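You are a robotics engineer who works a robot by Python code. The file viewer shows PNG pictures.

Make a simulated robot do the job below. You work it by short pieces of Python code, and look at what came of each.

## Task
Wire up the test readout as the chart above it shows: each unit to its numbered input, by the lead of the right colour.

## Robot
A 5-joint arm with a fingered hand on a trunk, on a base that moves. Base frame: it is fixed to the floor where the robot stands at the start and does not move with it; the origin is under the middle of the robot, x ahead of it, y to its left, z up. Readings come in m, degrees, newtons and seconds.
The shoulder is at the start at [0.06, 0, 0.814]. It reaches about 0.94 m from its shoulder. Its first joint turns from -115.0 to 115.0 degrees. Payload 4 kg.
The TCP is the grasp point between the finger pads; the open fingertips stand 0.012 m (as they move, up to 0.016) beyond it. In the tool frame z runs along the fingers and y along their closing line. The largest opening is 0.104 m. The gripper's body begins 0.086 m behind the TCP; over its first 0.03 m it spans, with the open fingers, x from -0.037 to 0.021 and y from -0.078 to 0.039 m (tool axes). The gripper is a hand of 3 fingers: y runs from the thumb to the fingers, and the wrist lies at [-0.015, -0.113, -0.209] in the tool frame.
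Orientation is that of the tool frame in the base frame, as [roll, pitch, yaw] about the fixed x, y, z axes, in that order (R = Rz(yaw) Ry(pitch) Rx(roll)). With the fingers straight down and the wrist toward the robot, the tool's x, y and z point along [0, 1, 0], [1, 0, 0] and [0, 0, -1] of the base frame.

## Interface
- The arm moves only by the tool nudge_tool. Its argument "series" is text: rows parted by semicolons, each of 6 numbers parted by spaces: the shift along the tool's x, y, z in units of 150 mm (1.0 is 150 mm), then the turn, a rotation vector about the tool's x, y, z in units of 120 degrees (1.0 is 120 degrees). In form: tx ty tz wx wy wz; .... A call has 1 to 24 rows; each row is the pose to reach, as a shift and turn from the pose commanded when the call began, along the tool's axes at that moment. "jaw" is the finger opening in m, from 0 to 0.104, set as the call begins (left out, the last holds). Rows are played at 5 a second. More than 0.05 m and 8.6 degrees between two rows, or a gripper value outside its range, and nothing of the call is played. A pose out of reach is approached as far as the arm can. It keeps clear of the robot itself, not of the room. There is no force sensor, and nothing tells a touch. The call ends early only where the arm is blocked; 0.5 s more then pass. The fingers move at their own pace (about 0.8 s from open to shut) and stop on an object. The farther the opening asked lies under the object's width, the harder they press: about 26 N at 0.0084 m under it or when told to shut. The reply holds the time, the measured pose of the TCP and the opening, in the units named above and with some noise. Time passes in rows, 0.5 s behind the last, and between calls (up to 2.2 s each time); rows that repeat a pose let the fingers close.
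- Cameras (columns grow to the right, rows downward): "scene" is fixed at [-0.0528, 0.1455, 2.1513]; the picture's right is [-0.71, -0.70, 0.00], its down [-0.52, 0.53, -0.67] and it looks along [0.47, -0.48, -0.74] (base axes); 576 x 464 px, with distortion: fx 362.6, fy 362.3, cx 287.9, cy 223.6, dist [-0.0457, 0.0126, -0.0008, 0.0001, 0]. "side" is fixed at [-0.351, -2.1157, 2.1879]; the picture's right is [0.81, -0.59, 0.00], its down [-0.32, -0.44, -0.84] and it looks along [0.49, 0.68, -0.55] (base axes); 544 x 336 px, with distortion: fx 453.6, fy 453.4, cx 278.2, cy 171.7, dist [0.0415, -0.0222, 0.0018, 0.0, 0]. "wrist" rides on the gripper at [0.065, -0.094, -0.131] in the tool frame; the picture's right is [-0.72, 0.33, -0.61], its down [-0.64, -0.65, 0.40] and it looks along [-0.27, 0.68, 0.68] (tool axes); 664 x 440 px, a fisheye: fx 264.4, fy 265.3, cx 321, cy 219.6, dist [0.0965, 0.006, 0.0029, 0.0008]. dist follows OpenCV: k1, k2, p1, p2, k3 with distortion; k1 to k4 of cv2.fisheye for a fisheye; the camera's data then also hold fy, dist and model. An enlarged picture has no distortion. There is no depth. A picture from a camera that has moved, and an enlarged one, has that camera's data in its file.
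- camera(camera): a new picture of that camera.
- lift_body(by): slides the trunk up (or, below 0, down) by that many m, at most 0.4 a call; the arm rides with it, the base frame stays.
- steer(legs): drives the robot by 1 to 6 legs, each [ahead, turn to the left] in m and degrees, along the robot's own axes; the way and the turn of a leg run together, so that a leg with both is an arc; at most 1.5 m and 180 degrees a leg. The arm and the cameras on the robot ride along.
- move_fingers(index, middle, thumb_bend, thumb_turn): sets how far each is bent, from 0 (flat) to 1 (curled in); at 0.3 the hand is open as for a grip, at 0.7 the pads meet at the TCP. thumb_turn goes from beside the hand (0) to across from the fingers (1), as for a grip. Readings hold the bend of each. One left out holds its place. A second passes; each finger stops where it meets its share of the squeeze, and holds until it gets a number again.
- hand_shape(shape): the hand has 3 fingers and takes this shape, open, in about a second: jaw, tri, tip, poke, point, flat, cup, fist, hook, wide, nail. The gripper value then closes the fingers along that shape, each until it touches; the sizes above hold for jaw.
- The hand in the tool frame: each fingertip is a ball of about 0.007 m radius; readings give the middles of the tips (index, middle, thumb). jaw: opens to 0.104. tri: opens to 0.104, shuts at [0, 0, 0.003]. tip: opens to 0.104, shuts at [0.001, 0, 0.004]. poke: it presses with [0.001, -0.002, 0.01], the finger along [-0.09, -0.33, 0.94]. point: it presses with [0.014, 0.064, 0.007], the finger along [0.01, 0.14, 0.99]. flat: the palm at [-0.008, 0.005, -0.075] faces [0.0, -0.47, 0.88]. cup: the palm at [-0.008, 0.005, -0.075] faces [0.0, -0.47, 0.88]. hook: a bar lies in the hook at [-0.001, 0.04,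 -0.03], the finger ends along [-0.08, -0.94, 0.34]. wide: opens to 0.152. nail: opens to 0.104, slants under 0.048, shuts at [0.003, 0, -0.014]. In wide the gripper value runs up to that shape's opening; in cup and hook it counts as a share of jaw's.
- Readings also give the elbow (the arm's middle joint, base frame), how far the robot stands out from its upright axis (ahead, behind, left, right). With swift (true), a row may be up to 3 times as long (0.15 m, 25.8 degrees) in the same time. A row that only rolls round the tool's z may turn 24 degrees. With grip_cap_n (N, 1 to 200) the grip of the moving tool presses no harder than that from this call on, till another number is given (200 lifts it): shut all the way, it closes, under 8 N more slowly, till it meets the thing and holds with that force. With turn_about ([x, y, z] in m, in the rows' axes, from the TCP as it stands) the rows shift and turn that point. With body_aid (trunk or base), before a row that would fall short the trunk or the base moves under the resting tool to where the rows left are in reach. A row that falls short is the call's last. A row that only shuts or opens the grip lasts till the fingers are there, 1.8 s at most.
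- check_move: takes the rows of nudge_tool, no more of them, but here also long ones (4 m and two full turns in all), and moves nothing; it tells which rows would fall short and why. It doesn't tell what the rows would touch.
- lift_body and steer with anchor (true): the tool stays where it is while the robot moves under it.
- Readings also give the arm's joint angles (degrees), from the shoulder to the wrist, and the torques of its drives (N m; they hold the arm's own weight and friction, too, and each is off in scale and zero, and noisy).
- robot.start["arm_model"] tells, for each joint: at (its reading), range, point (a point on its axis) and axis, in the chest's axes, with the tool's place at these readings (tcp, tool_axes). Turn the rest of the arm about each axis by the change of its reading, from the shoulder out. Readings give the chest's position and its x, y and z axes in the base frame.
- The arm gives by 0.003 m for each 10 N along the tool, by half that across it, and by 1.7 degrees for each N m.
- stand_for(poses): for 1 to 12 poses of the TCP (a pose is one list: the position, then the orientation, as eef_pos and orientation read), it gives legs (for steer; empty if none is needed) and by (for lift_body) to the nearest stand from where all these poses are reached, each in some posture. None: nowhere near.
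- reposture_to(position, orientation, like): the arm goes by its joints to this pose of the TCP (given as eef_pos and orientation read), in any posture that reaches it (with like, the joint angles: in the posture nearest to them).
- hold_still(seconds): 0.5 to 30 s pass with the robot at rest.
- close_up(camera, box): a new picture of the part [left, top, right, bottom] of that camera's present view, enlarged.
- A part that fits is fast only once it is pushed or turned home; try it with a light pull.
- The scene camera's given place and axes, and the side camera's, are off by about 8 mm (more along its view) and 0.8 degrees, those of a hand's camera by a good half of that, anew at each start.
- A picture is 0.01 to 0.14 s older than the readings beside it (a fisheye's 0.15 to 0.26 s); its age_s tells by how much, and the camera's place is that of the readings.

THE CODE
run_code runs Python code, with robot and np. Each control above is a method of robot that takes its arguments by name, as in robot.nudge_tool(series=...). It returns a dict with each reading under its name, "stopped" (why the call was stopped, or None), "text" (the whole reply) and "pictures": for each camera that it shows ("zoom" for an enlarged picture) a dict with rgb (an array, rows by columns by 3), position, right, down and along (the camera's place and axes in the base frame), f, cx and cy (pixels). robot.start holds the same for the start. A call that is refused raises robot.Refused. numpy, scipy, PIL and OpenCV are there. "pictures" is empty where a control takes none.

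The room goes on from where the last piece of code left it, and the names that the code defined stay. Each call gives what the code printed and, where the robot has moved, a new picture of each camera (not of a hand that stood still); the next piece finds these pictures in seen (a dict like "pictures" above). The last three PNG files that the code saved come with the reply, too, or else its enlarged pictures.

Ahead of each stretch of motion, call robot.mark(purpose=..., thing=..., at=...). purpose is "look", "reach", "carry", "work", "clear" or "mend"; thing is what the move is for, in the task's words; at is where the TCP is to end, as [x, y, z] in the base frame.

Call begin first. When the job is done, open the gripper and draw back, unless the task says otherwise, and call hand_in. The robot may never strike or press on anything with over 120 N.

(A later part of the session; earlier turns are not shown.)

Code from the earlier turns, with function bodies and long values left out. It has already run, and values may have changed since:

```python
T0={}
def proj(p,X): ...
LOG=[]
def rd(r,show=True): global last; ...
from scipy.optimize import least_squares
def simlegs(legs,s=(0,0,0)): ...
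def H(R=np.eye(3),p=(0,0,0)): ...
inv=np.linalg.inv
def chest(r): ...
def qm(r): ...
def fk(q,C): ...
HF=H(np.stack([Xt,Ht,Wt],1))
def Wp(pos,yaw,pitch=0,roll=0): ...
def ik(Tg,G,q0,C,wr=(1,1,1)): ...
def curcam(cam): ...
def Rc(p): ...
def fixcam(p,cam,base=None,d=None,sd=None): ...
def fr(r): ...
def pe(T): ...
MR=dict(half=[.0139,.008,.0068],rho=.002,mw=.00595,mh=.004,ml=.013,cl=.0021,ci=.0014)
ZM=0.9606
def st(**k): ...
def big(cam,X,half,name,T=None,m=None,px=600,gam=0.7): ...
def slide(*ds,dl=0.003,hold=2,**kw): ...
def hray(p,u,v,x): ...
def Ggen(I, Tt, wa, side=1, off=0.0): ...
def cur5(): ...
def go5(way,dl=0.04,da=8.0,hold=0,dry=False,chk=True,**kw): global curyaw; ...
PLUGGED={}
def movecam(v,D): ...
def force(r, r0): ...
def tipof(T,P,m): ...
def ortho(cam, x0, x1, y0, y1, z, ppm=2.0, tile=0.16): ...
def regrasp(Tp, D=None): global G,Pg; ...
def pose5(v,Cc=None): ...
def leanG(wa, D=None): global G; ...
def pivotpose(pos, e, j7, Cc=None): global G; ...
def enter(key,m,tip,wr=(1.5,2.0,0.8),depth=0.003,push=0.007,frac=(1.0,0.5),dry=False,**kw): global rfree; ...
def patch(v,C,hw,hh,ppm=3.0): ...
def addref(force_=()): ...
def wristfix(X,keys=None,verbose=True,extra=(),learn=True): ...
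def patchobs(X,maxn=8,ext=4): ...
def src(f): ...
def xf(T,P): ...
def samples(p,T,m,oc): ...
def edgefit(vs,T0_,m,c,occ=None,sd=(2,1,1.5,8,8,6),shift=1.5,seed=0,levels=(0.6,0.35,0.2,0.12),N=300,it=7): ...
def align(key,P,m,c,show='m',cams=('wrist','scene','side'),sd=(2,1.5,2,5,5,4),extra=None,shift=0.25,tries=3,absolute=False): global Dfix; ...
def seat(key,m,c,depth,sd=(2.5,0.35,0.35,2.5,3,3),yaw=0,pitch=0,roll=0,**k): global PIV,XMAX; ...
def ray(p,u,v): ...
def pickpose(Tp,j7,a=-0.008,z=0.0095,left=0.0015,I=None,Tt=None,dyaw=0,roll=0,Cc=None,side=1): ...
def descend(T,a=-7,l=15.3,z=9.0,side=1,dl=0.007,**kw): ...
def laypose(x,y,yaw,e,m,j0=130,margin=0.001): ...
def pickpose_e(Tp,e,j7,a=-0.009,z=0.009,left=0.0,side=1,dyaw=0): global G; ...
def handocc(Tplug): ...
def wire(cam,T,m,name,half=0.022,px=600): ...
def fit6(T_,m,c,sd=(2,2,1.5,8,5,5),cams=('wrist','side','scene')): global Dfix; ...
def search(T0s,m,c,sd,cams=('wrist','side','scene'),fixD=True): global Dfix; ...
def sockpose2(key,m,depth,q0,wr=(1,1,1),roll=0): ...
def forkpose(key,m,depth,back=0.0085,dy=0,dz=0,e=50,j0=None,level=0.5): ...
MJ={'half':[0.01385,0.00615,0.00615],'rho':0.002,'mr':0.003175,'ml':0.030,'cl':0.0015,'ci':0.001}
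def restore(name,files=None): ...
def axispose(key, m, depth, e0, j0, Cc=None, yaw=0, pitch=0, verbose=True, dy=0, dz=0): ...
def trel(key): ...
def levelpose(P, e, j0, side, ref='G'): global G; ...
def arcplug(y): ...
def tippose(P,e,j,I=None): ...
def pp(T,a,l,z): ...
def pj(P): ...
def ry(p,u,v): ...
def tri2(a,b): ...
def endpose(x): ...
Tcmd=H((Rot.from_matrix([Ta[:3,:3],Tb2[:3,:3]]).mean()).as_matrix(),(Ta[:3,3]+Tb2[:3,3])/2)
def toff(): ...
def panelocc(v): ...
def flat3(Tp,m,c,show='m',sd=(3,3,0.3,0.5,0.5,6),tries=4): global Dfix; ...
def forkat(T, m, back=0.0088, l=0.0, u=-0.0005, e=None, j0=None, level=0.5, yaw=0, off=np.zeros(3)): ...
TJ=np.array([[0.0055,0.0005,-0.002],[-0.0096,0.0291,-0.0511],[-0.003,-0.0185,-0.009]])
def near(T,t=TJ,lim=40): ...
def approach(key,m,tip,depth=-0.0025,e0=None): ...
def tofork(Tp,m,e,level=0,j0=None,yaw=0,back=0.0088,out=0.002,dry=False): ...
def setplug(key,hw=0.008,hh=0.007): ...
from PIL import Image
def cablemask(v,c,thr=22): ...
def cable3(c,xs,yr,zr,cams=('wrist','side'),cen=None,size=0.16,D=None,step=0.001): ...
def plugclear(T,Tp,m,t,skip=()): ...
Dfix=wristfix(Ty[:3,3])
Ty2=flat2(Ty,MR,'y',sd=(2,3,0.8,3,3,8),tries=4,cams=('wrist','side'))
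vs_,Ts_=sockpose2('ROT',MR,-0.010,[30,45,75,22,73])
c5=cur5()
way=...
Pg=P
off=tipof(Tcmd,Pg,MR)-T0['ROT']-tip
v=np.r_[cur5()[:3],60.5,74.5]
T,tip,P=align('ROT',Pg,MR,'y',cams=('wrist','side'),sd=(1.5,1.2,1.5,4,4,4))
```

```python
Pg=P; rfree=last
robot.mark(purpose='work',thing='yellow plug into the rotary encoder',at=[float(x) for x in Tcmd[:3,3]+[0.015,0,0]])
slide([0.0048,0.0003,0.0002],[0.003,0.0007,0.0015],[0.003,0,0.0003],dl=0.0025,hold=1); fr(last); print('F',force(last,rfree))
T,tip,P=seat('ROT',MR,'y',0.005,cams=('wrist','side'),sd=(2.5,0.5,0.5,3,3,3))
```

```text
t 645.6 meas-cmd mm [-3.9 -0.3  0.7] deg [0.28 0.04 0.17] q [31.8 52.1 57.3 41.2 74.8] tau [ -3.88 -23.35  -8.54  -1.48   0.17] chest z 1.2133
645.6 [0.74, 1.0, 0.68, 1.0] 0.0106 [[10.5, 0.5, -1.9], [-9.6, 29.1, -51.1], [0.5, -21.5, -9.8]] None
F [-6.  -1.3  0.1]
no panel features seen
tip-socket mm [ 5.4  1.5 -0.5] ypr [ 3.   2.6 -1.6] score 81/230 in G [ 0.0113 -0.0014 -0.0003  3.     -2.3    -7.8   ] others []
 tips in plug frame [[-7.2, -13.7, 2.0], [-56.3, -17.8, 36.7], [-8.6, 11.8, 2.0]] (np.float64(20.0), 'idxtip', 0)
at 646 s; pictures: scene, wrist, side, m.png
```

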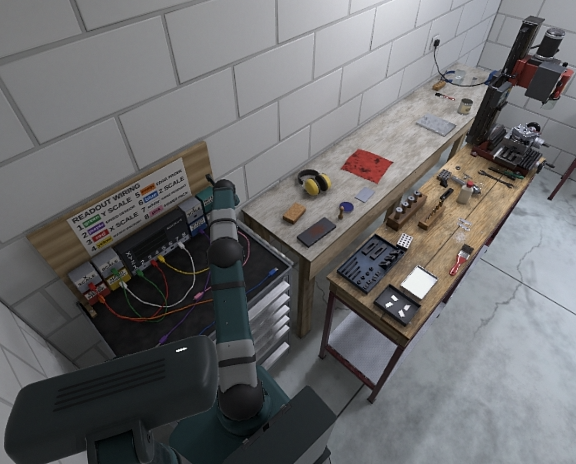

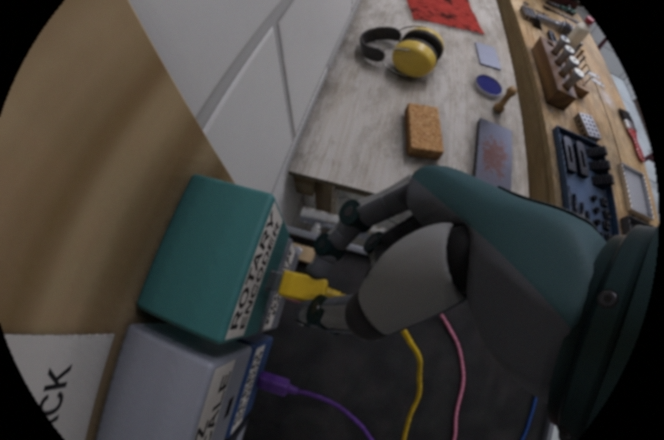

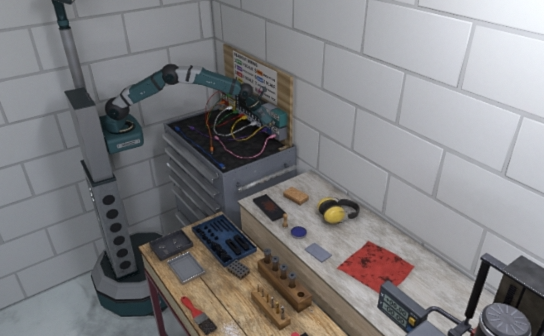

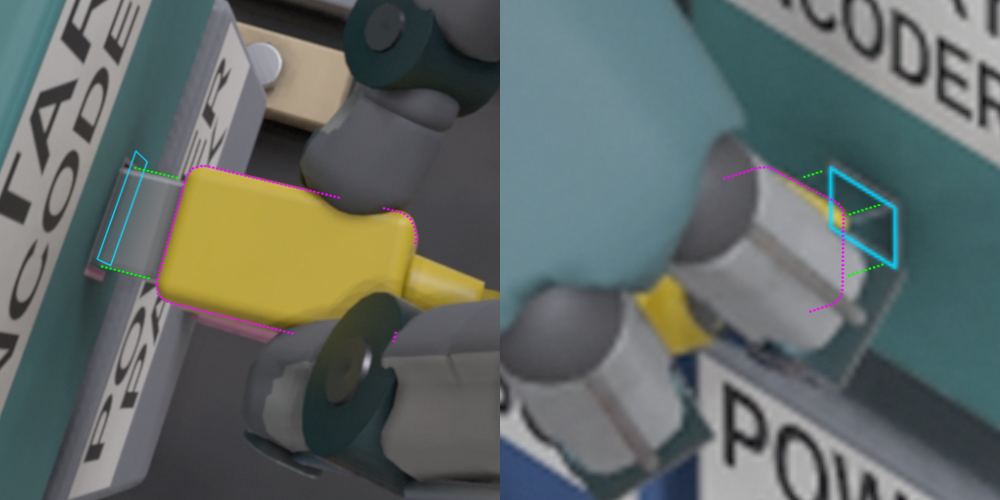

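```python
slide([0.004,0.0003,0],dl=0.002,hold=1); fr(last); print('F',force(last,rfree))
T,tip,P=seat('ROT',MR,'y',0.006,cams=('wrist','side'),sd=(2.5,0.5,0.5,3,3,3))
q=big('wrist',T0['ROT']+[-0.012,0,0],0.03,'b1')
```

```text
t 646.5 meas-cmd mm [-4.3  0.7  2.2] deg [0.28 0.04 0.27] q [31.7 52.8 56.  41.8 74.9] tau [ -5.61 -23.54  -9.75  -1.88   0.26] chest z 1.2133
646.5 [0.74, 1.0, 0.68, 1.0] 0.0106 [[9.4, 1.0, -2.1], [-9.6, 29.1, -51.1], [0.5, -21.5, -9.8]] None
F [-8.7 -2.2 -0.7]
no panel features seen
tip-socket mm [ 6.7  0.4 -0.1] ypr [ 3.9  3.5 -0.4] score 78/218 in G [ 0.0091 -0.0043 -0.0009  3.7    -1.3    -6.7   ] others [(78, [6.7, 0.4, -0.2], [3.8, 3.9, -1.1])]
 tips in plug frame [[-6.3, -10.8, 2.7], [-54.8, -13.6, 37.0], [-6.1, 14.6, 2.5]] (np.float64(17.6), 'idxtip', 0)
at 647 s; pictures: scene, wrist, side, m.png, b1.png
```

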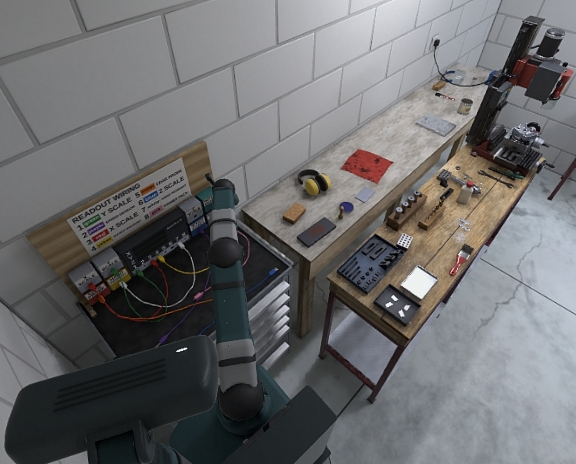

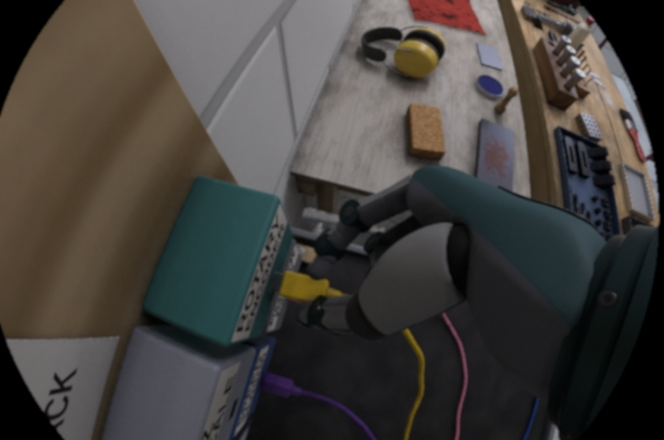

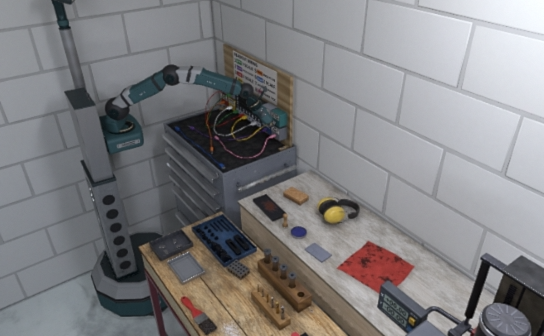

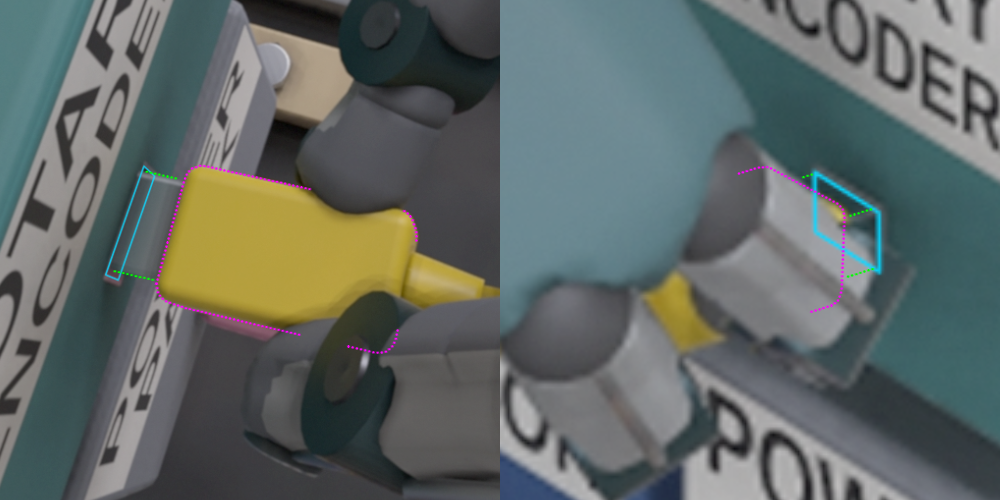

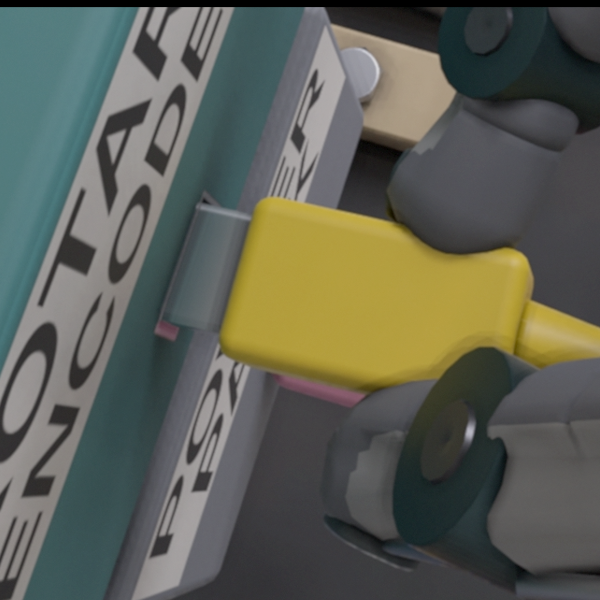

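```python
slide([0.002,0.0014,-0.0009],[0.0035,0,0],dl=0.002,hold=1); fr(last); print('F',force(last,rfree))
T,tip,P=seat('ROT',MR,'y',0.009,cams=('wrist','side'),sd=(2.5,0.5,0.5,3,3,3))
```

```text
t 648.0 meas-cmd mm [-5.3 -1.5  3.9] deg [ 0.38 -0.21  0.27] q [31.4 53.5 54.8 42.3 75.4] tau [ -7.64 -21.19  -8.8   -1.68   0.14] chest z 1.2137
648.0 [0.73, 1.0, 0.68, 1.0] 0.011 [[7.6, 0.8, -0.7], [-9.6, 29.1, -51.1], [-5.0, -19.8, -9.5]] None
F [-10.7  -4.2   2. ]
no panel features seen
tip-socket mm [9.5 0.5 0. ] ypr [3.3 0.7 0.1] score 70/128 in G [ 0.0075 -0.0033 -0.0032  3.4    -3.9    -6.3   ] others [(69, [9.4, 0.5, -0.0], [3.2, 1.2, 0.4])]
 tips in plug frame [[-5.1, -11.7, 2.9], [-51.3, -15.2, 41.6], [-9.5, 13.5, 2.0]] (np.float64(14.0), 'idxtip', 0)
at 648 s; pictures: scene, wrist, side, m.png
```

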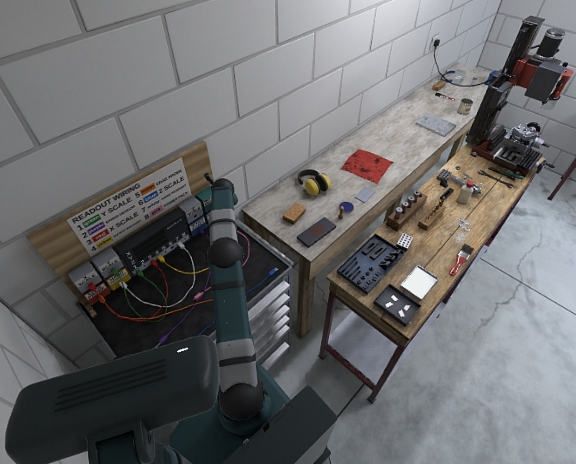

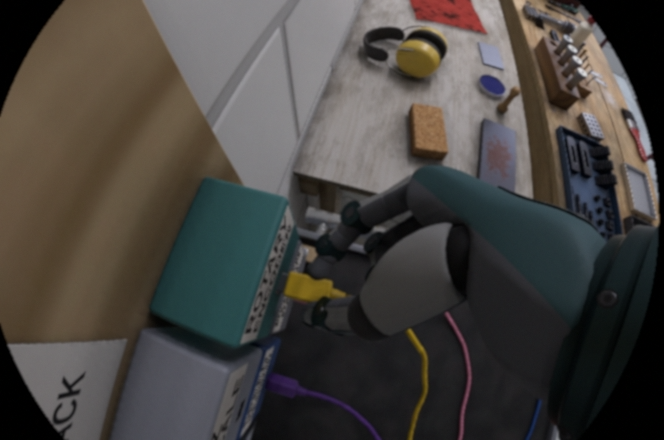

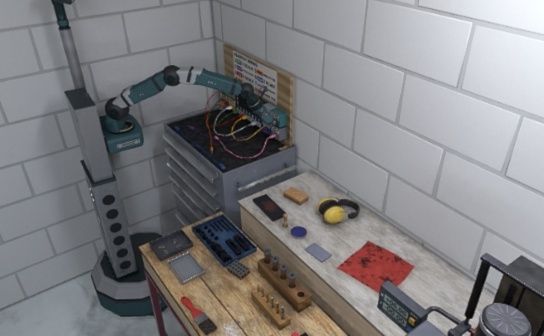

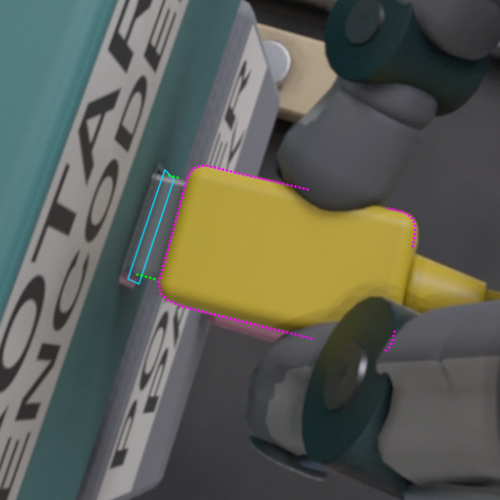

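```python
slide([0.0065,0,0],dl=0.0022,hold=1); fr(last); print('F',force(last,rfree))
T,tip,P=seat('ROT',MR,'y',0.012,cams=('wrist','side'),sd=(2.5,0.5,0.5,3,3,3))
q=big('wrist',T0['ROT']+[-0.012,0,0],0.03,'b1')
```

```text
t 648.9 meas-cmd mm [-6.3 -1.5  2.9] deg [ 0.56 -0.49  0.01] q [31.2 54.8 52.5 43.3 75.7] tau [ -7.88 -23.58 -10.4   -2.68   0.3 ] chest z 1.2142
648.9 [0.73, 1.0, 0.68, 1.0] 0.011 [[7.6, 0.8, -0.7], [-9.6, 29.1, -51.1], [-5.0, -19.8, -9.5]] None
F [-13.9  -2.5  -0.1]
no panel features seen
tip-socket mm [13.   0.1  0.1] ypr [ 2.5 -0.2  0.5] score 66/116 in G [ 0.0055 -0.0032 -0.0028  2.9    -4.6    -6.1   ] others []
 tips in plug frame [[-3.0, -11.9, 2.5], [-48.7, -15.7, 41.6], [-7.6, 13.3, 1.5]] (np.float64(8.5), 'idxtip', 0)
at 649 s; pictures: scene, wrist, side, m.png, b1.png
```

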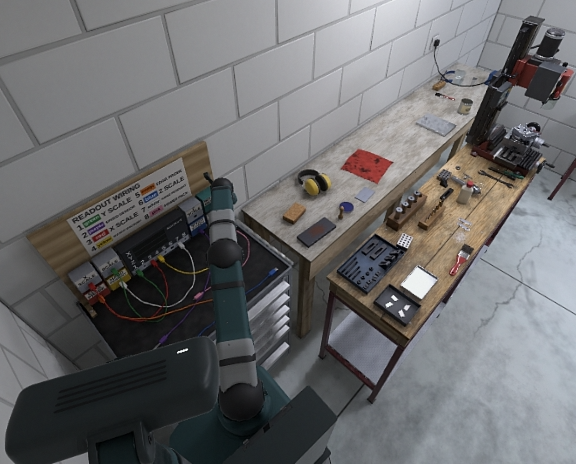

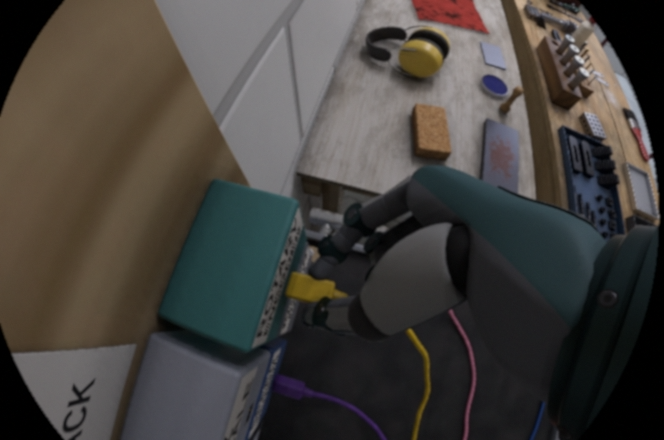

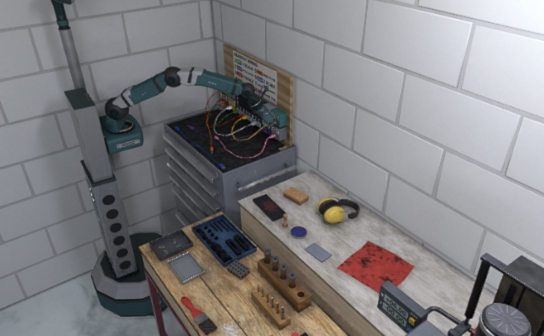

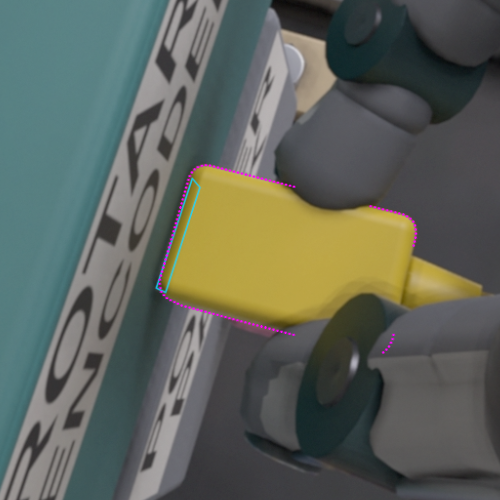

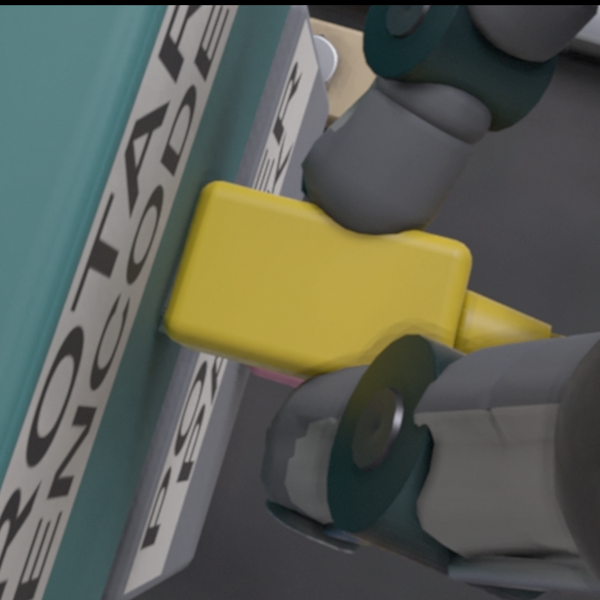

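```python
slide([0.0025,0,0],dl=0.0013,hold=1); fr(last); print('F',force(last,rfree))
T,tip,P=seat('ROT',MR,'y',0.013,cams=('wrist','side'),sd=(2.5,0.5,0.5,3,3,3))
q=big('wrist',T0['ROT']+[-0.012,0,0],0.03,'b1')
```

```text
t 649.8 meas-cmd mm [-6.3 -1.1  2.9] deg [ 0.67 -0.43  0.06] q [31.1 55.4 51.5 43.8 75.7] tau [ -8.26 -23.01 -10.62  -2.73   0.35] chest z 1.2142
649.8 [0.73, 1.0, 0.68, 1.0] 0.0111 [[7.7, 0.4, -2.0], [-9.6, 29.1, -51.1], [-5.0, -19.5, -10.2]] None
F [-14.7  -2.5   0.2]
no panel features seen
tip-socket mm [13.   0.9 -0. ] ypr [1.9 0.5 0.8] score 64/104 in G [ 0.003  -0.0025 -0.0029  2.1    -4.1    -5.8   ] others []
 tips in plug frame [[-0.6, -12.0, 3.4], [-46.5, -16.9, 41.0], [-5.7, 12.4, 1.8]] (np.float64(6.3), 'idxtip', 0)
at 650 s; pictures: scene, wrist, side, m.png, b1.png
```

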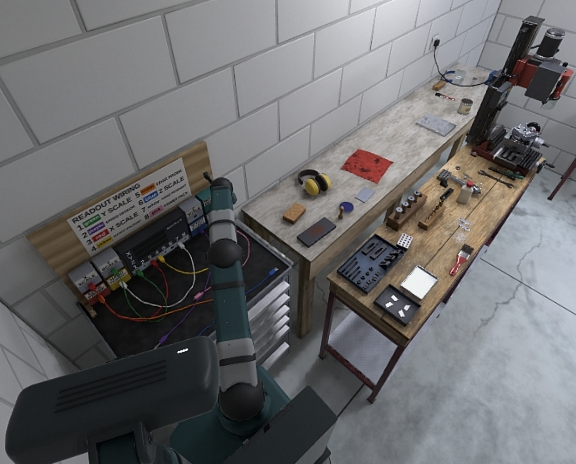

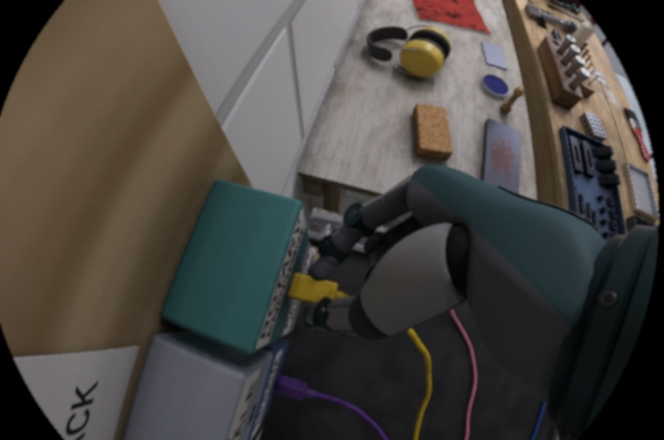

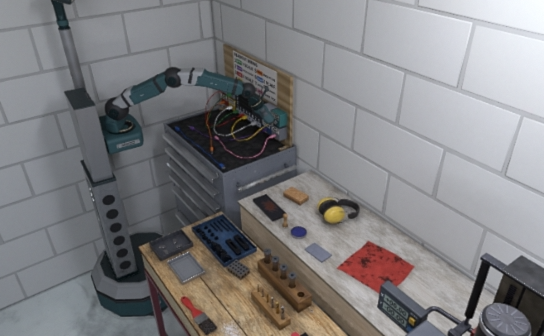

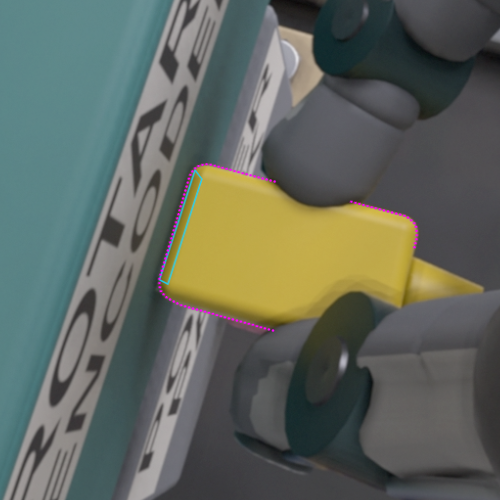

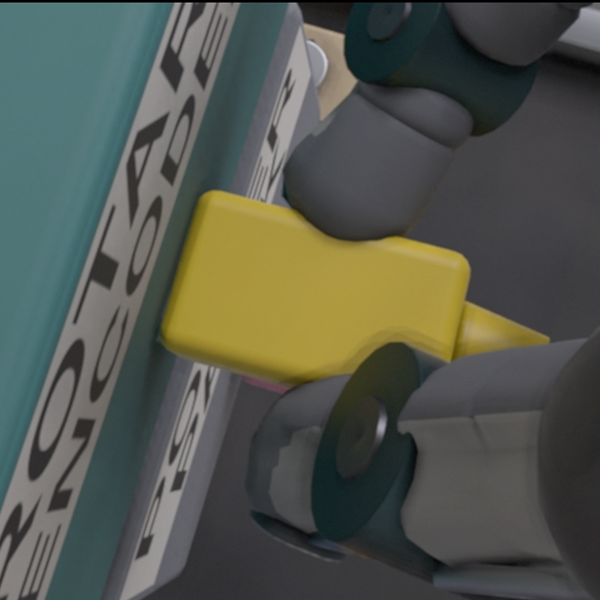

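```python
slide([-0.0105,-0.001,0.0012],dl=0.0035,hold=1); fr(last); print('F',force(last,rfree))
robot.mark(purpose='clear',thing='yellow lead at the rotary encoder',at=[float(x) for x in Tcmd[:3,3]+[-0.05,0,0.03]])
st(index=0.70,thumb_bend=0.52)
T,tip,P=seat('ROT',MR,'y',0.013,cams=('wrist','side'),sd=(2.5,0.5,0.5,3,3,3))
q=big('wrist',T0['ROT']+[-0.012,0,0],0.03,'b1')
o=ortho('side',0.5,0.95,-0.48,0.22,ZM+0.005,1.6); Image.fromarray(o).save('o2.png')
```

```text
t 651.2 meas-cmd mm [ 0.1 -0.   0.1] deg [ 0.26 -0.28  0.22] q [31.4 53.9 54.1 42.4 75.3] tau [  1.01 -22.56  -7.21  -0.24   0.03] chest z 1.214
651.2 [0.73, 1.0, 0.68, 1.0] 0.011 [[7.5, 1.0, 0.0], [-9.6, 29.1, -51.1], [-1.9, -21.4, -10.0]] None
F [ 3.1  0.6 -0.1]
652.5 [0.69, 1.0, 0.55, 1.0] 0.0243 [[6.1, 3.6, 8.1], [-9.6, 29.1, -51.1], [0.8, -27.3, -17.2]] None
    [ -0.45 -22.76  -7.86  -0.59   0.01]
no panel features seen
tip-socket mm [12.6  1.   0.1] ypr [ 1.  -0.   3.4] score 104/209 in G [ 0.0078 -0.0025 -0.0024  1.2    -4.9    -3.    ] others []
 tips in plug frame [[-4.0, -17.6, -4.9], [-50.5, -15.6, 42.3], [-5.5, 20.3, 8.6]] (np.float64(10.2), 'idxtip', 0)
at 652 s; pictures: scene, wrist, side, m.png, b1.png, o2.png
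```

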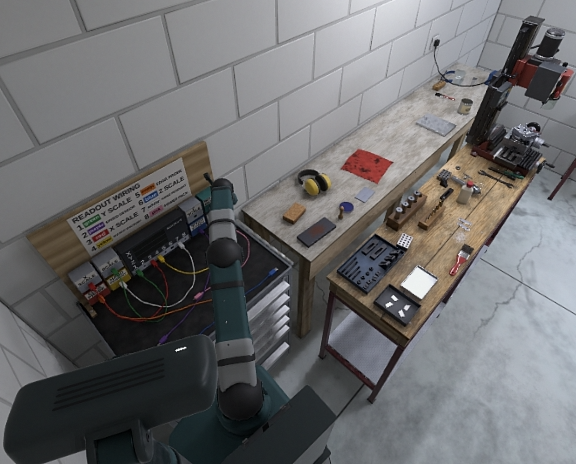

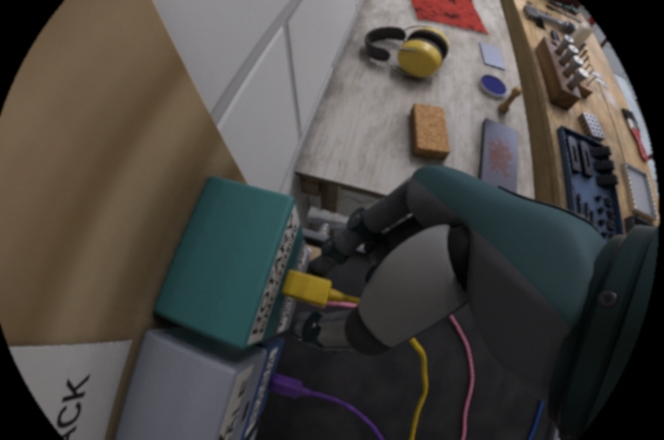

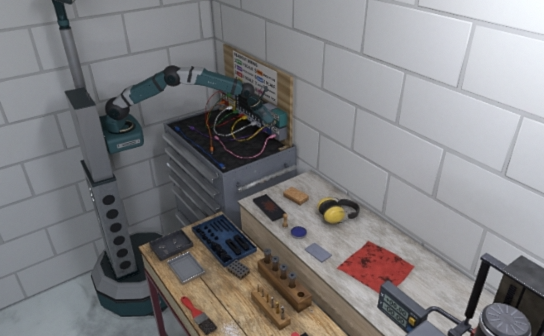

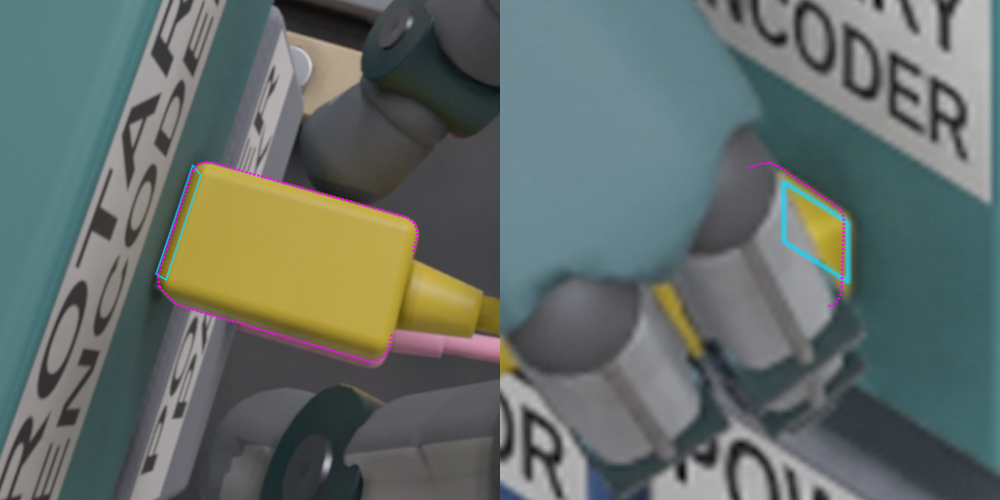

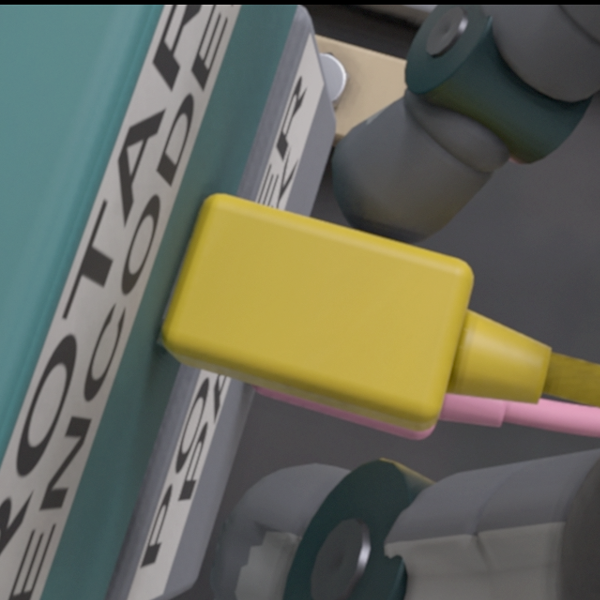

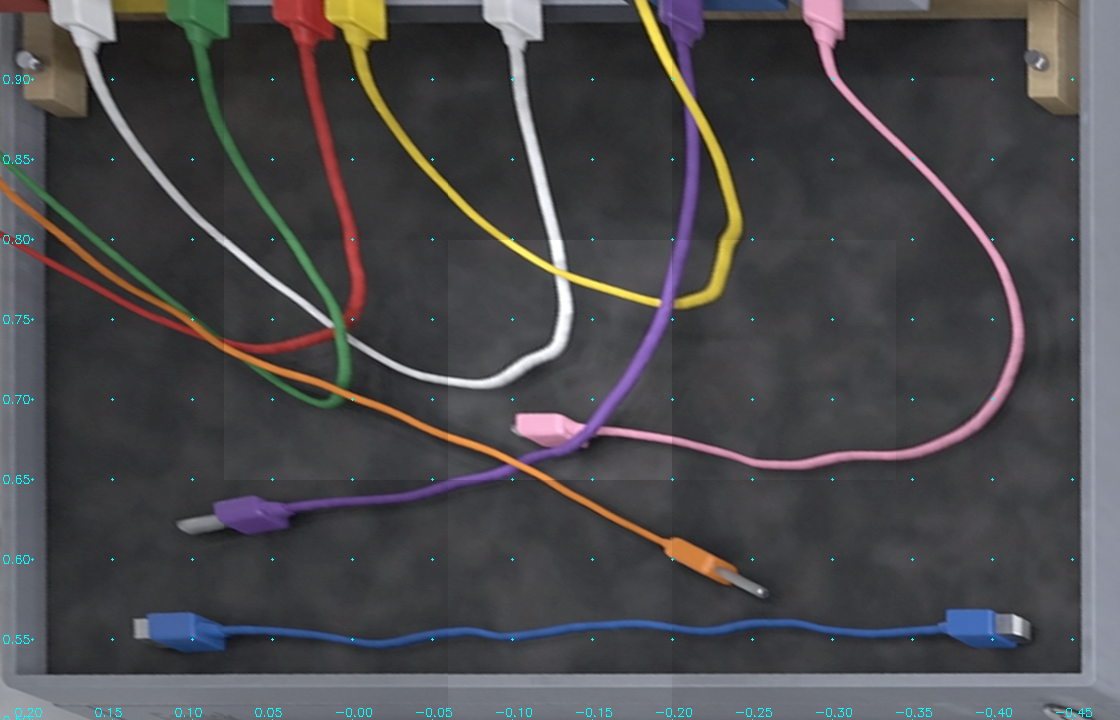

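```python
PLUGGED['ROT']='y'; setplug('ROT')
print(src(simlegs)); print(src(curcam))
v=curcam('scene'); v=fixcam(v,'scene',v); v['R']=Rc(v)
def planept(v,uv,z):
    s=least_squares(lambda x:proj(v,np.array([x[0],x[1],z]))[0]-uv,[0.5,-0.8]); return np.round(s.x,3)
for n,uv in dict(leg1=(645,715),leg2=(742,803),greyleg=(607,672),cartfoot=(572,700)).items(): print(n,planept(v,np.array(uv)/2,0))
for z in (0.8,0.85,0.9): print(z,[planept(v,np.array(uv)/2,z).tolist() for uv in ((655,553),(812,676),(620,524),(587,527))])
print(last['robot x, y, heading'])
print([(l['time_s'],l['robot x, y, heading'],l['stopped']) for i,l in enumerate(LOG) if i==0 or np.abs(np.array(l['robot x, y, heading'])-np.array(LOG[i-1]['robot x, y, heading'])).max()>0.5 or np.abs(np.array(l['robot x, y, heading'][:2])-np.array(LOG[i-1]['robot x, y, heading'][:2])).max()>0.02])
o=ortho('scene',-0.4,1.0,-1.4,0.2,0.0,0.6,tile=0.7); Image.fromarray(o).save('o.png')
```

```text
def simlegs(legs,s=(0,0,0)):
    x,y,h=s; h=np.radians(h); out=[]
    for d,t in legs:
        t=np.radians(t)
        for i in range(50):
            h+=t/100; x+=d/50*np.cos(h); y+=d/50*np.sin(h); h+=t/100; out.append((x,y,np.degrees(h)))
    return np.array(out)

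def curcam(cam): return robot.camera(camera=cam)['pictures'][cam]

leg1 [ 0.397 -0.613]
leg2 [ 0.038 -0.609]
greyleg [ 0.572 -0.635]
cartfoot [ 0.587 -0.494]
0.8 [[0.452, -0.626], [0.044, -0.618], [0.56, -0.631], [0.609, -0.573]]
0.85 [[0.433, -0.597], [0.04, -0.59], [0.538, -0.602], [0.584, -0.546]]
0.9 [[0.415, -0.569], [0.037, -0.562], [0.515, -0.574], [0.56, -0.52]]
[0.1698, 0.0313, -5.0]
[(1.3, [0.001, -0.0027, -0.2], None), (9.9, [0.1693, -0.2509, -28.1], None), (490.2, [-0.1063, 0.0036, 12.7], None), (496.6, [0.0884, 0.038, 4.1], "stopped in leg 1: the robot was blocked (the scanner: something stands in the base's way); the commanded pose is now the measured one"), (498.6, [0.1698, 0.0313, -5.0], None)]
at 652 s; pictures: o.png
```

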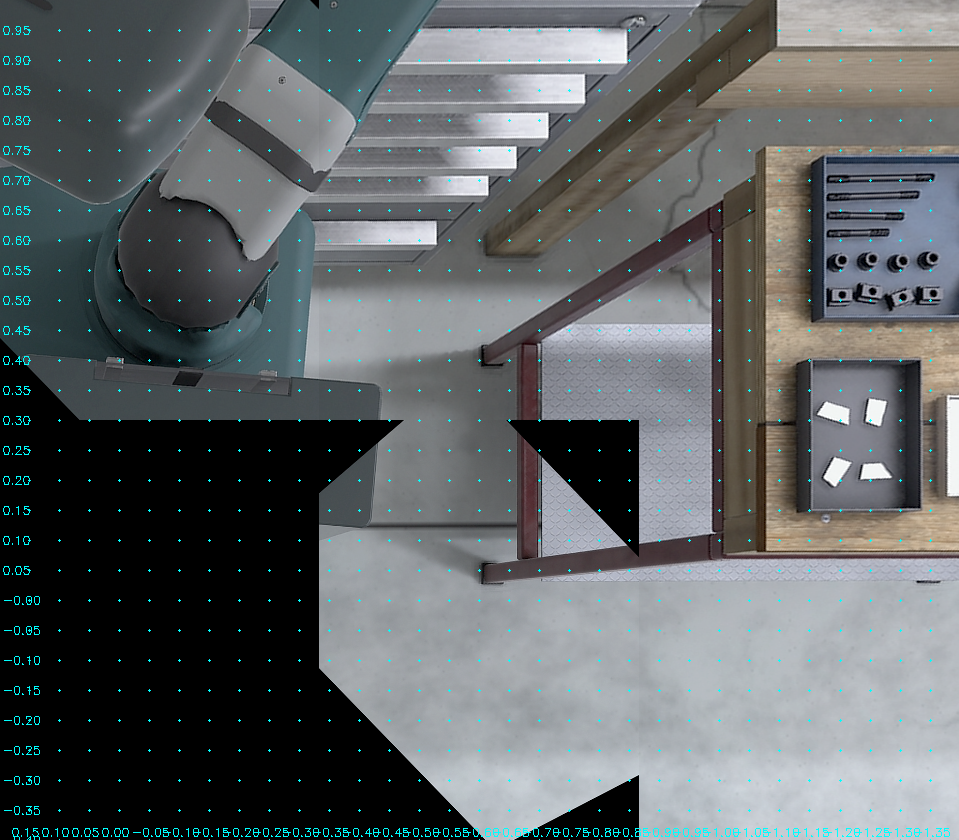

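```python
Csave=chest(last)
def chestat(x,y,h):
    x0,y0,h0=last['robot x, y, heading']; return Wp([x,y,0],h)@inv(Wp([x0,y0,0],h0))@chest(last)
def trysock(key,m,side,e_p,Cc,a=-9,u=3,dyaw=0,pitch=-4,depth=0.005,q0=None,t=None):
    # in-hand pose: pinch line of the loaded fingers, lean e_p at the pick, stagger dyaw
    It=np.array([0.0065,0.0005,-0.002]); Tt=np.array([-0.001,-0.0222,-0.0115]); t=np.array([It,TJ[1],Tt])
    l=(It-Tt)/np.linalg.norm(It-Tt); wa=np.sqrt(max(np.cos(np.radians(e_p))**2-l[2]**2,0))
    G_=Ggen(It,Tt,wa,side); G_[:3,3]=xf(HF,(It+Tt)/2)[0]; Pn=Wp([0,0,0],dyaw,pitch)@H(p=[-a/1000,0,-u/1000])
    Gt=G_@Pn@H(p=[m['half'][0]+m['ml'],0,0]); q,er,an=ik(Wp(T0[key]+[depth,0,0],0),Gt,np.array([0,50,75,10,-80*side]),Cc,(1,1,1)); T=fk(q,Cc)
    print(key,'side',side,'e_p',e_p,'dyaw',dyaw,'e %.0f'%(q[1]+q[2]+q[3]-90),'q',np.round(q),'ypr',pe(T@G_@Pn)[3:],near(T,t,12))
for e_p in (47,52):
    for dy in (0,-8,-15): trysock('6',MR,-1,e_p,Csave,a=-10,dyaw=dy)
for st_ in ((0.17,-0.251,-28),(0.18,-0.27,-60)):
    for e_p in (30,40,50):
        for dy in (0,10): trysock('6',MR,1,e_p,chestat(*st_),dyaw=dy)
```

```text
6 side -1 e_p 47 dyaw 0 e 51 q [ 17.  41. 100.   1.  90.] ypr [ 5.6 -2.7  5.9] {'plug7': (-2.6, 'idxtip'), 'boot7': (-9.3, 'idx2')}
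6 side -1 e_p 47 dyaw -8 e 51 q [17. 40. 99.  1. 84.] ypr [ 2.1 -0.9  2.3] {'plug7': (-3.2, 'idxtip'), 'boot7': (-9.7, 'idx2')}
6 side -1 e_p 47 dyaw -15 e 51 q [17. 40. 99.  2. 79.] ypr [-1.   0.4 -1. ] {'plug7': (-3.9, 'idxtip'), 'boot7': (-7.5, 'idx2')}
6 side -1 e_p 52 dyaw 0 e 57 q [17. 41. 96. 10. 88.] ypr [ 5.9 -3.6  7.7] {'plug7': (-2.9, 'idxtip'), 'boot7': (-8.6, 'idx2')}
6 side -1 e_p 52 dyaw -8 e 56 q [17. 41. 95. 10. 82.] ypr [ 3.2 -1.8  4.1] {'plug7': (-3.8, 'idxtip'), 'boot7': (-10.5, 'idx2')}
6 side -1 e_p 52 dyaw -15 e 56 q [17. 41. 95. 10. 77.] ypr [ 0.8 -0.4  1. ] {'plug7': (-4.6, 'idxtip'), 'boot7': (-8.2, 'idx2')}
6 side 1 e_p 30 dyaw 0 e 34 q [-41.  39. 105. -19. -64.] ypr [-8.9 -1.9 -6.2] {'plug4': (2.9, 'idx2'), 'plug7': (8.8, 'thumbtip'), 'boot4': (7.7, 'idx1')}
6 side 1 e_p 30 dyaw 10 e 34 q [-40.  39. 105. -20. -59.] ypr [-2.4 -0.4 -1.7] {'plug4': (8.9, 'idx1'), 'plug7': (5.1, 'thumbtip'), 'boot7': (8.5, 'thumbtip')}
6 side 1 e_p 40 dyaw 0 e 45 q [-41.  39.  97.  -2. -62.] ypr [-8.7 -2.7 -8.7] {'panel': (9.2, 'mid1'), 'plug4': (1.3, 'idx2'), 'plug7': (8.9, 'thumbtip'), 'boot4': (6.2, 'idx1')}
6 side 1 e_p 40 dyaw 10 e 44 q [-40.  39.  98.  -3. -56.] ypr [-3.9 -1.  -3.9] {'panel': (6.1, 'mid1'), 'plug4': (7.7, 'idx1'), 'plug7': (6.3, 'thumbtip'), 'boot7': (9.7, 'thumbtip')}
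6 side 1 e_p 50 dyaw 0 e 56 q [-41.  42.  87.  16. -61.] ypr [ -7.9  -3.6 -11.9] {'panel': (3.4, 'mid1'), 'plug4': (-0.7, 'idx1'), 'plug7': (8.6, 'thumbtip'), 'boot4': (4.3, 'idx1')}
6 side 1 e_p 50 dyaw 10 e 55 q [-40.  42.  88.  15. -53.] ypr [-5.  -1.9 -7.1] {'panel': (-0.7, 'mid1'), 'plug4': (4.9, 'idx1'), 'plug7': (7.3, 'thumbtip'), 'boot7': (10.7, 'thumbtip')}
6 side 1 e_p 30 dyaw 0 e 34 q [-76.  41. 100. -17. -62.] ypr [-7.  -1.7 -4.7] {'plug4': (5.1, 'idx2'), 'plug7': (7.4, 'thumbtip'), 'boot7': (11.2, 'thumbtip'), 'boot4': (9.6, 'idx1')}
6 side 1 e_p 30 dyaw 10 e 34 q [-75.  41. 100. -17. -58.] ypr [-0.4 -0.1 -0.3] {'plug4': (10.8, 'idx1'), 'plug7': (3.6, 'thumbtip'), 'boot7': (7.1, 'thumbtip')}
6 side 1 e_p 40 dyaw 0 e 44 q [-76.  42.  92.   0. -60.] ypr [-7.3 -2.5 -7.1] {'panel': (10.3, 'mid1'), 'plug4': (3.1, 'idx2'), 'plug7': (7.8, 'thumbtip'), 'boot7': (11.8, 'thumbtip'), 'boot4': (8.0, 'idx1')}
6 side 1 e_p 40 dyaw 10 e 44 q [-75.  42.  92.  -0. -54.] ypr [-2.4 -0.7 -2.4] {'panel': (7.0, 'mid1'), 'plug4': (9.5, 'idx1'), 'plug7': (5.2, 'thumbtip'), 'boot7': (8.6, 'thumbtip')}
6 side 1 e_p 50 dyaw 0 e 55 q [-76.  46.  81.  18. -58.] ypr [ -7.1  -3.6 -10.3] {'panel': (4.2, 'mid1'), 'plug4': (0.6, 'idx1'), 'plug7': (7.9, 'thumbtip'), 'boot7': (11.9, 'thumbtip'), 'boot4': (5.5, 'idx1')}
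6 side 1 e_p 50 dyaw 10 e 54 q [-75.  45.  82.  17. -51.] ypr [-4.1 -1.7 -5.6] {'panel': (-0.0, 'mid1'), 'plug4': (6.4, 'idx1'), 'plug7': (6.5, 'thumbtip'), 'boot7': (9.9, 'thumbtip')}
at 652 s; pictures: none, as the robot has not moved
```

```python
c5=cur5()
way=[c5+[-0.018,-0.003,0.018,1,0],[0.78,-0.36,1.165,64,70],[0.65,-0.15,1.15,68,62],[0.57,0.0,1.12,70,55]]
Td=go5(way,dry=True)
robot.mark(purpose='clear',thing='yellow lead at the rotary encoder',at=[float(x) for x in pose5(way[-1])[:3,3]])
go5(way,dl=0.04,da=8,chk=False)
for k,m,c,d in (('ROT',MR,'y',0.013),('4',MR,'y',0.013),('SPEED',MJ,'p',0.03)):
    seat(k,m,c,d,cams=('scene','side'),show='s'+k,roll=-38 if k=='SPEED' else 0)
S_=simlegs([[-0.15,25],[0,-82],[0.305,0]],last['robot x, y, heading']); print(S_[[49,99,149]],S_[:,1].max())
```

```text
ok True worst mm 0.0 qmin [ 7. -8. 54. 27. 55.] qmax [ 34.  54. 141.  44.  75.] end [ 0.57 -0.    1.12 43.4  17.5   6.9 ]
clear mm {'panel': (np.float64(9.0), 'idxtip', 0), 'board': (np.float64(55.0), 'idxtip', 0), 'mat': (np.float64(135.1), 'idxtip', 0), 'footR': (np.float64(111.0), 'idxtip', 0), 'rimR': (np.float64(128.0), 'idxtip', 0), 'plug4': (np.float64(224.0), 'idxtip', 60), 'plug7': (np.float64(167.9), 'thumbtip', 0), 'plugPOWER': (np.float64(59.0), 'idxtip', 0), 'boot7': (np.float64(173.7), 'thumbtip', 0), 'boot4': (np.float64(218.2), 'idxtip', 62), 'plug3': (np.float64(235.0), 'idxtip', 65), 'boot3': (np.float64(229.2), 'idxtip', 66), 'plug1': (np.float64(258.5), 'idxtip', 76), 'boot1': (np.float64(252.0), 'idxtip', 78), 'bootPOWER': (np.float64(64.1), 'idxtip', 0), 'plugSPEED': (np.float64(89.8), 'thumbtip', 0), 'bootSPEED': (np.float64(96.5), 'thumbtip', 0), 'plugROT': (np.float64(2.2), 'idxtip', 0), 'bootROT': (np.float64(9.0), 'idxtip', 2)}
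clear mm {'panel': (np.float64(9.0), 'idxtip', 0), 'board': (np.float64(55.0), 'idxtip', 0), 'mat': (np.float64(135.1), 'idxtip', 0), 'footR': (np.float64(111.0), 'idxtip', 0), 'rimR': (np.float64(128.0), 'idxtip', 0), 'plug4': (np.float64(224.0), 'idxtip', 60), 'plug7': (np.float64(167.9), 'thumbtip', 0), 'plugPOWER': (np.float64(59.0), 'idxtip', 0), 'boot7': (np.float64(173.7), 'thumbtip', 0), 'boot4': (np.float64(218.2), 'idxtip', 62), 'plug3': (np.float64(235.0), 'idxtip', 65), 'boot3': (np.float64(229.2), 'idxtip', 66), 'plug1': (np.float64(258.5), 'idxtip', 76), 'boot1': (np.float64(252.0), 'idxtip', 78), 'bootPOWER': (np.float64(64.1), 'idxtip', 0), 'plugSPEED': (np.float64(89.8), 'thumbtip', 0), 'bootSPEED': (np.float64(96.5), 'thumbtip', 0), 'plugROT': (np.float64(2.2), 'idxtip', 0), 'bootROT': (np.float64(9.0), 'idxtip', 2)}
t 656.0 meas-cmd mm [-0.7 -0.5  0.9] deg [-0.14 -0.2  -0.36] q [  7.2  -8.4 141.6  26.7  55. ] tau [-0.69 -4.99 -6.75 -0.36  0.05] chest z 1.214
wristfix [ 0.01 -2.01  0.61  0.05 -0.08 -0.01] 8(0.4,-0.6) sr(-0.3,0.2) d8(0.0,0.1)
tip-socket mm [13.1  0.   0. ] ypr [ 1.6 -0.3  1.2] score 171/306 in G [ -0.0329  -0.4942   0.0353 -41.4    -17.8      7.7   ] others []
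 tips in plug frame [[-284.1, 383.2, -4.7], [-309.3, 359.8, 52.0], [-307.3, 412.2, 10.9]] (np.float64(290.7), 'idx1', 0)
wristfix [-1.   -1.59  1.87  0.   -0.26  0.15] 5(-0.2,0.0) 2(0.0,-0.0) 6(-0.2,-0.1) 8(-0.1,0.2) d4(0.4,-0.4) d3(-0.3,0.5) d5(0.2,-0.2) d2(-0.3,0.2) d6(0.2,-0.0) d1(-0.1,0.3) d7(0.1,0.1) xz(-0.1,0.3)
  bias d3 [0.  1.1 0.1]
  bias d2 [ 0.   1.1 -0. ]
  bias d1 [0.  1.1 0. ]
tip-socket mm [12.7  0.1  0. ] ypr [ 1.4 -0.9  0.1] score 161/310 in G [  0.1717  -0.2954  -0.009  -41.9    -18.1      6.9   ] others []
 tips in plug frame [[-291.9, 104.5, 86.2], [-316.4, 79.9, 142.7], [-315.2, 133.0, 102.5]] (np.float64(290.7), 'idx1', 0)
wristfix [ 0.32 -2.08  0.4   0.33 -0.1   0.12] 8(0.3,-0.4) 6(0.0,-0.3) 5(-0.2,0.3) sr(-0.4,0.2) d8(-0.3,0.3) d7(0.2,-0.2) d6(0.1,-0.0) d5(0.1,0.0)
tip-socket mm [30.  -0.1  0.1] ypr [  0.5  -1.  -35.7] score 61/275 in G [  0.0457  -0.4395  -0.0308 -42.8    -18.3    -28.9   ] others []
 tips in plug frame [[-291.5, 185.6, 241.7], [-315.4, 132.1, 272.7], [-315.1, 198.7, 271.6]] (np.float64(290.7), 'idx1', 0)
[[  0.0223   0.0119  20.    ]
 [  0.0223   0.0119 -62.    ]
 [  0.1654  -0.2574 -62.    ]] 0.03260817058564604
at 656 s; pictures: scene, wrist, side, sROT.png, s4.png, sSPEED.png
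```

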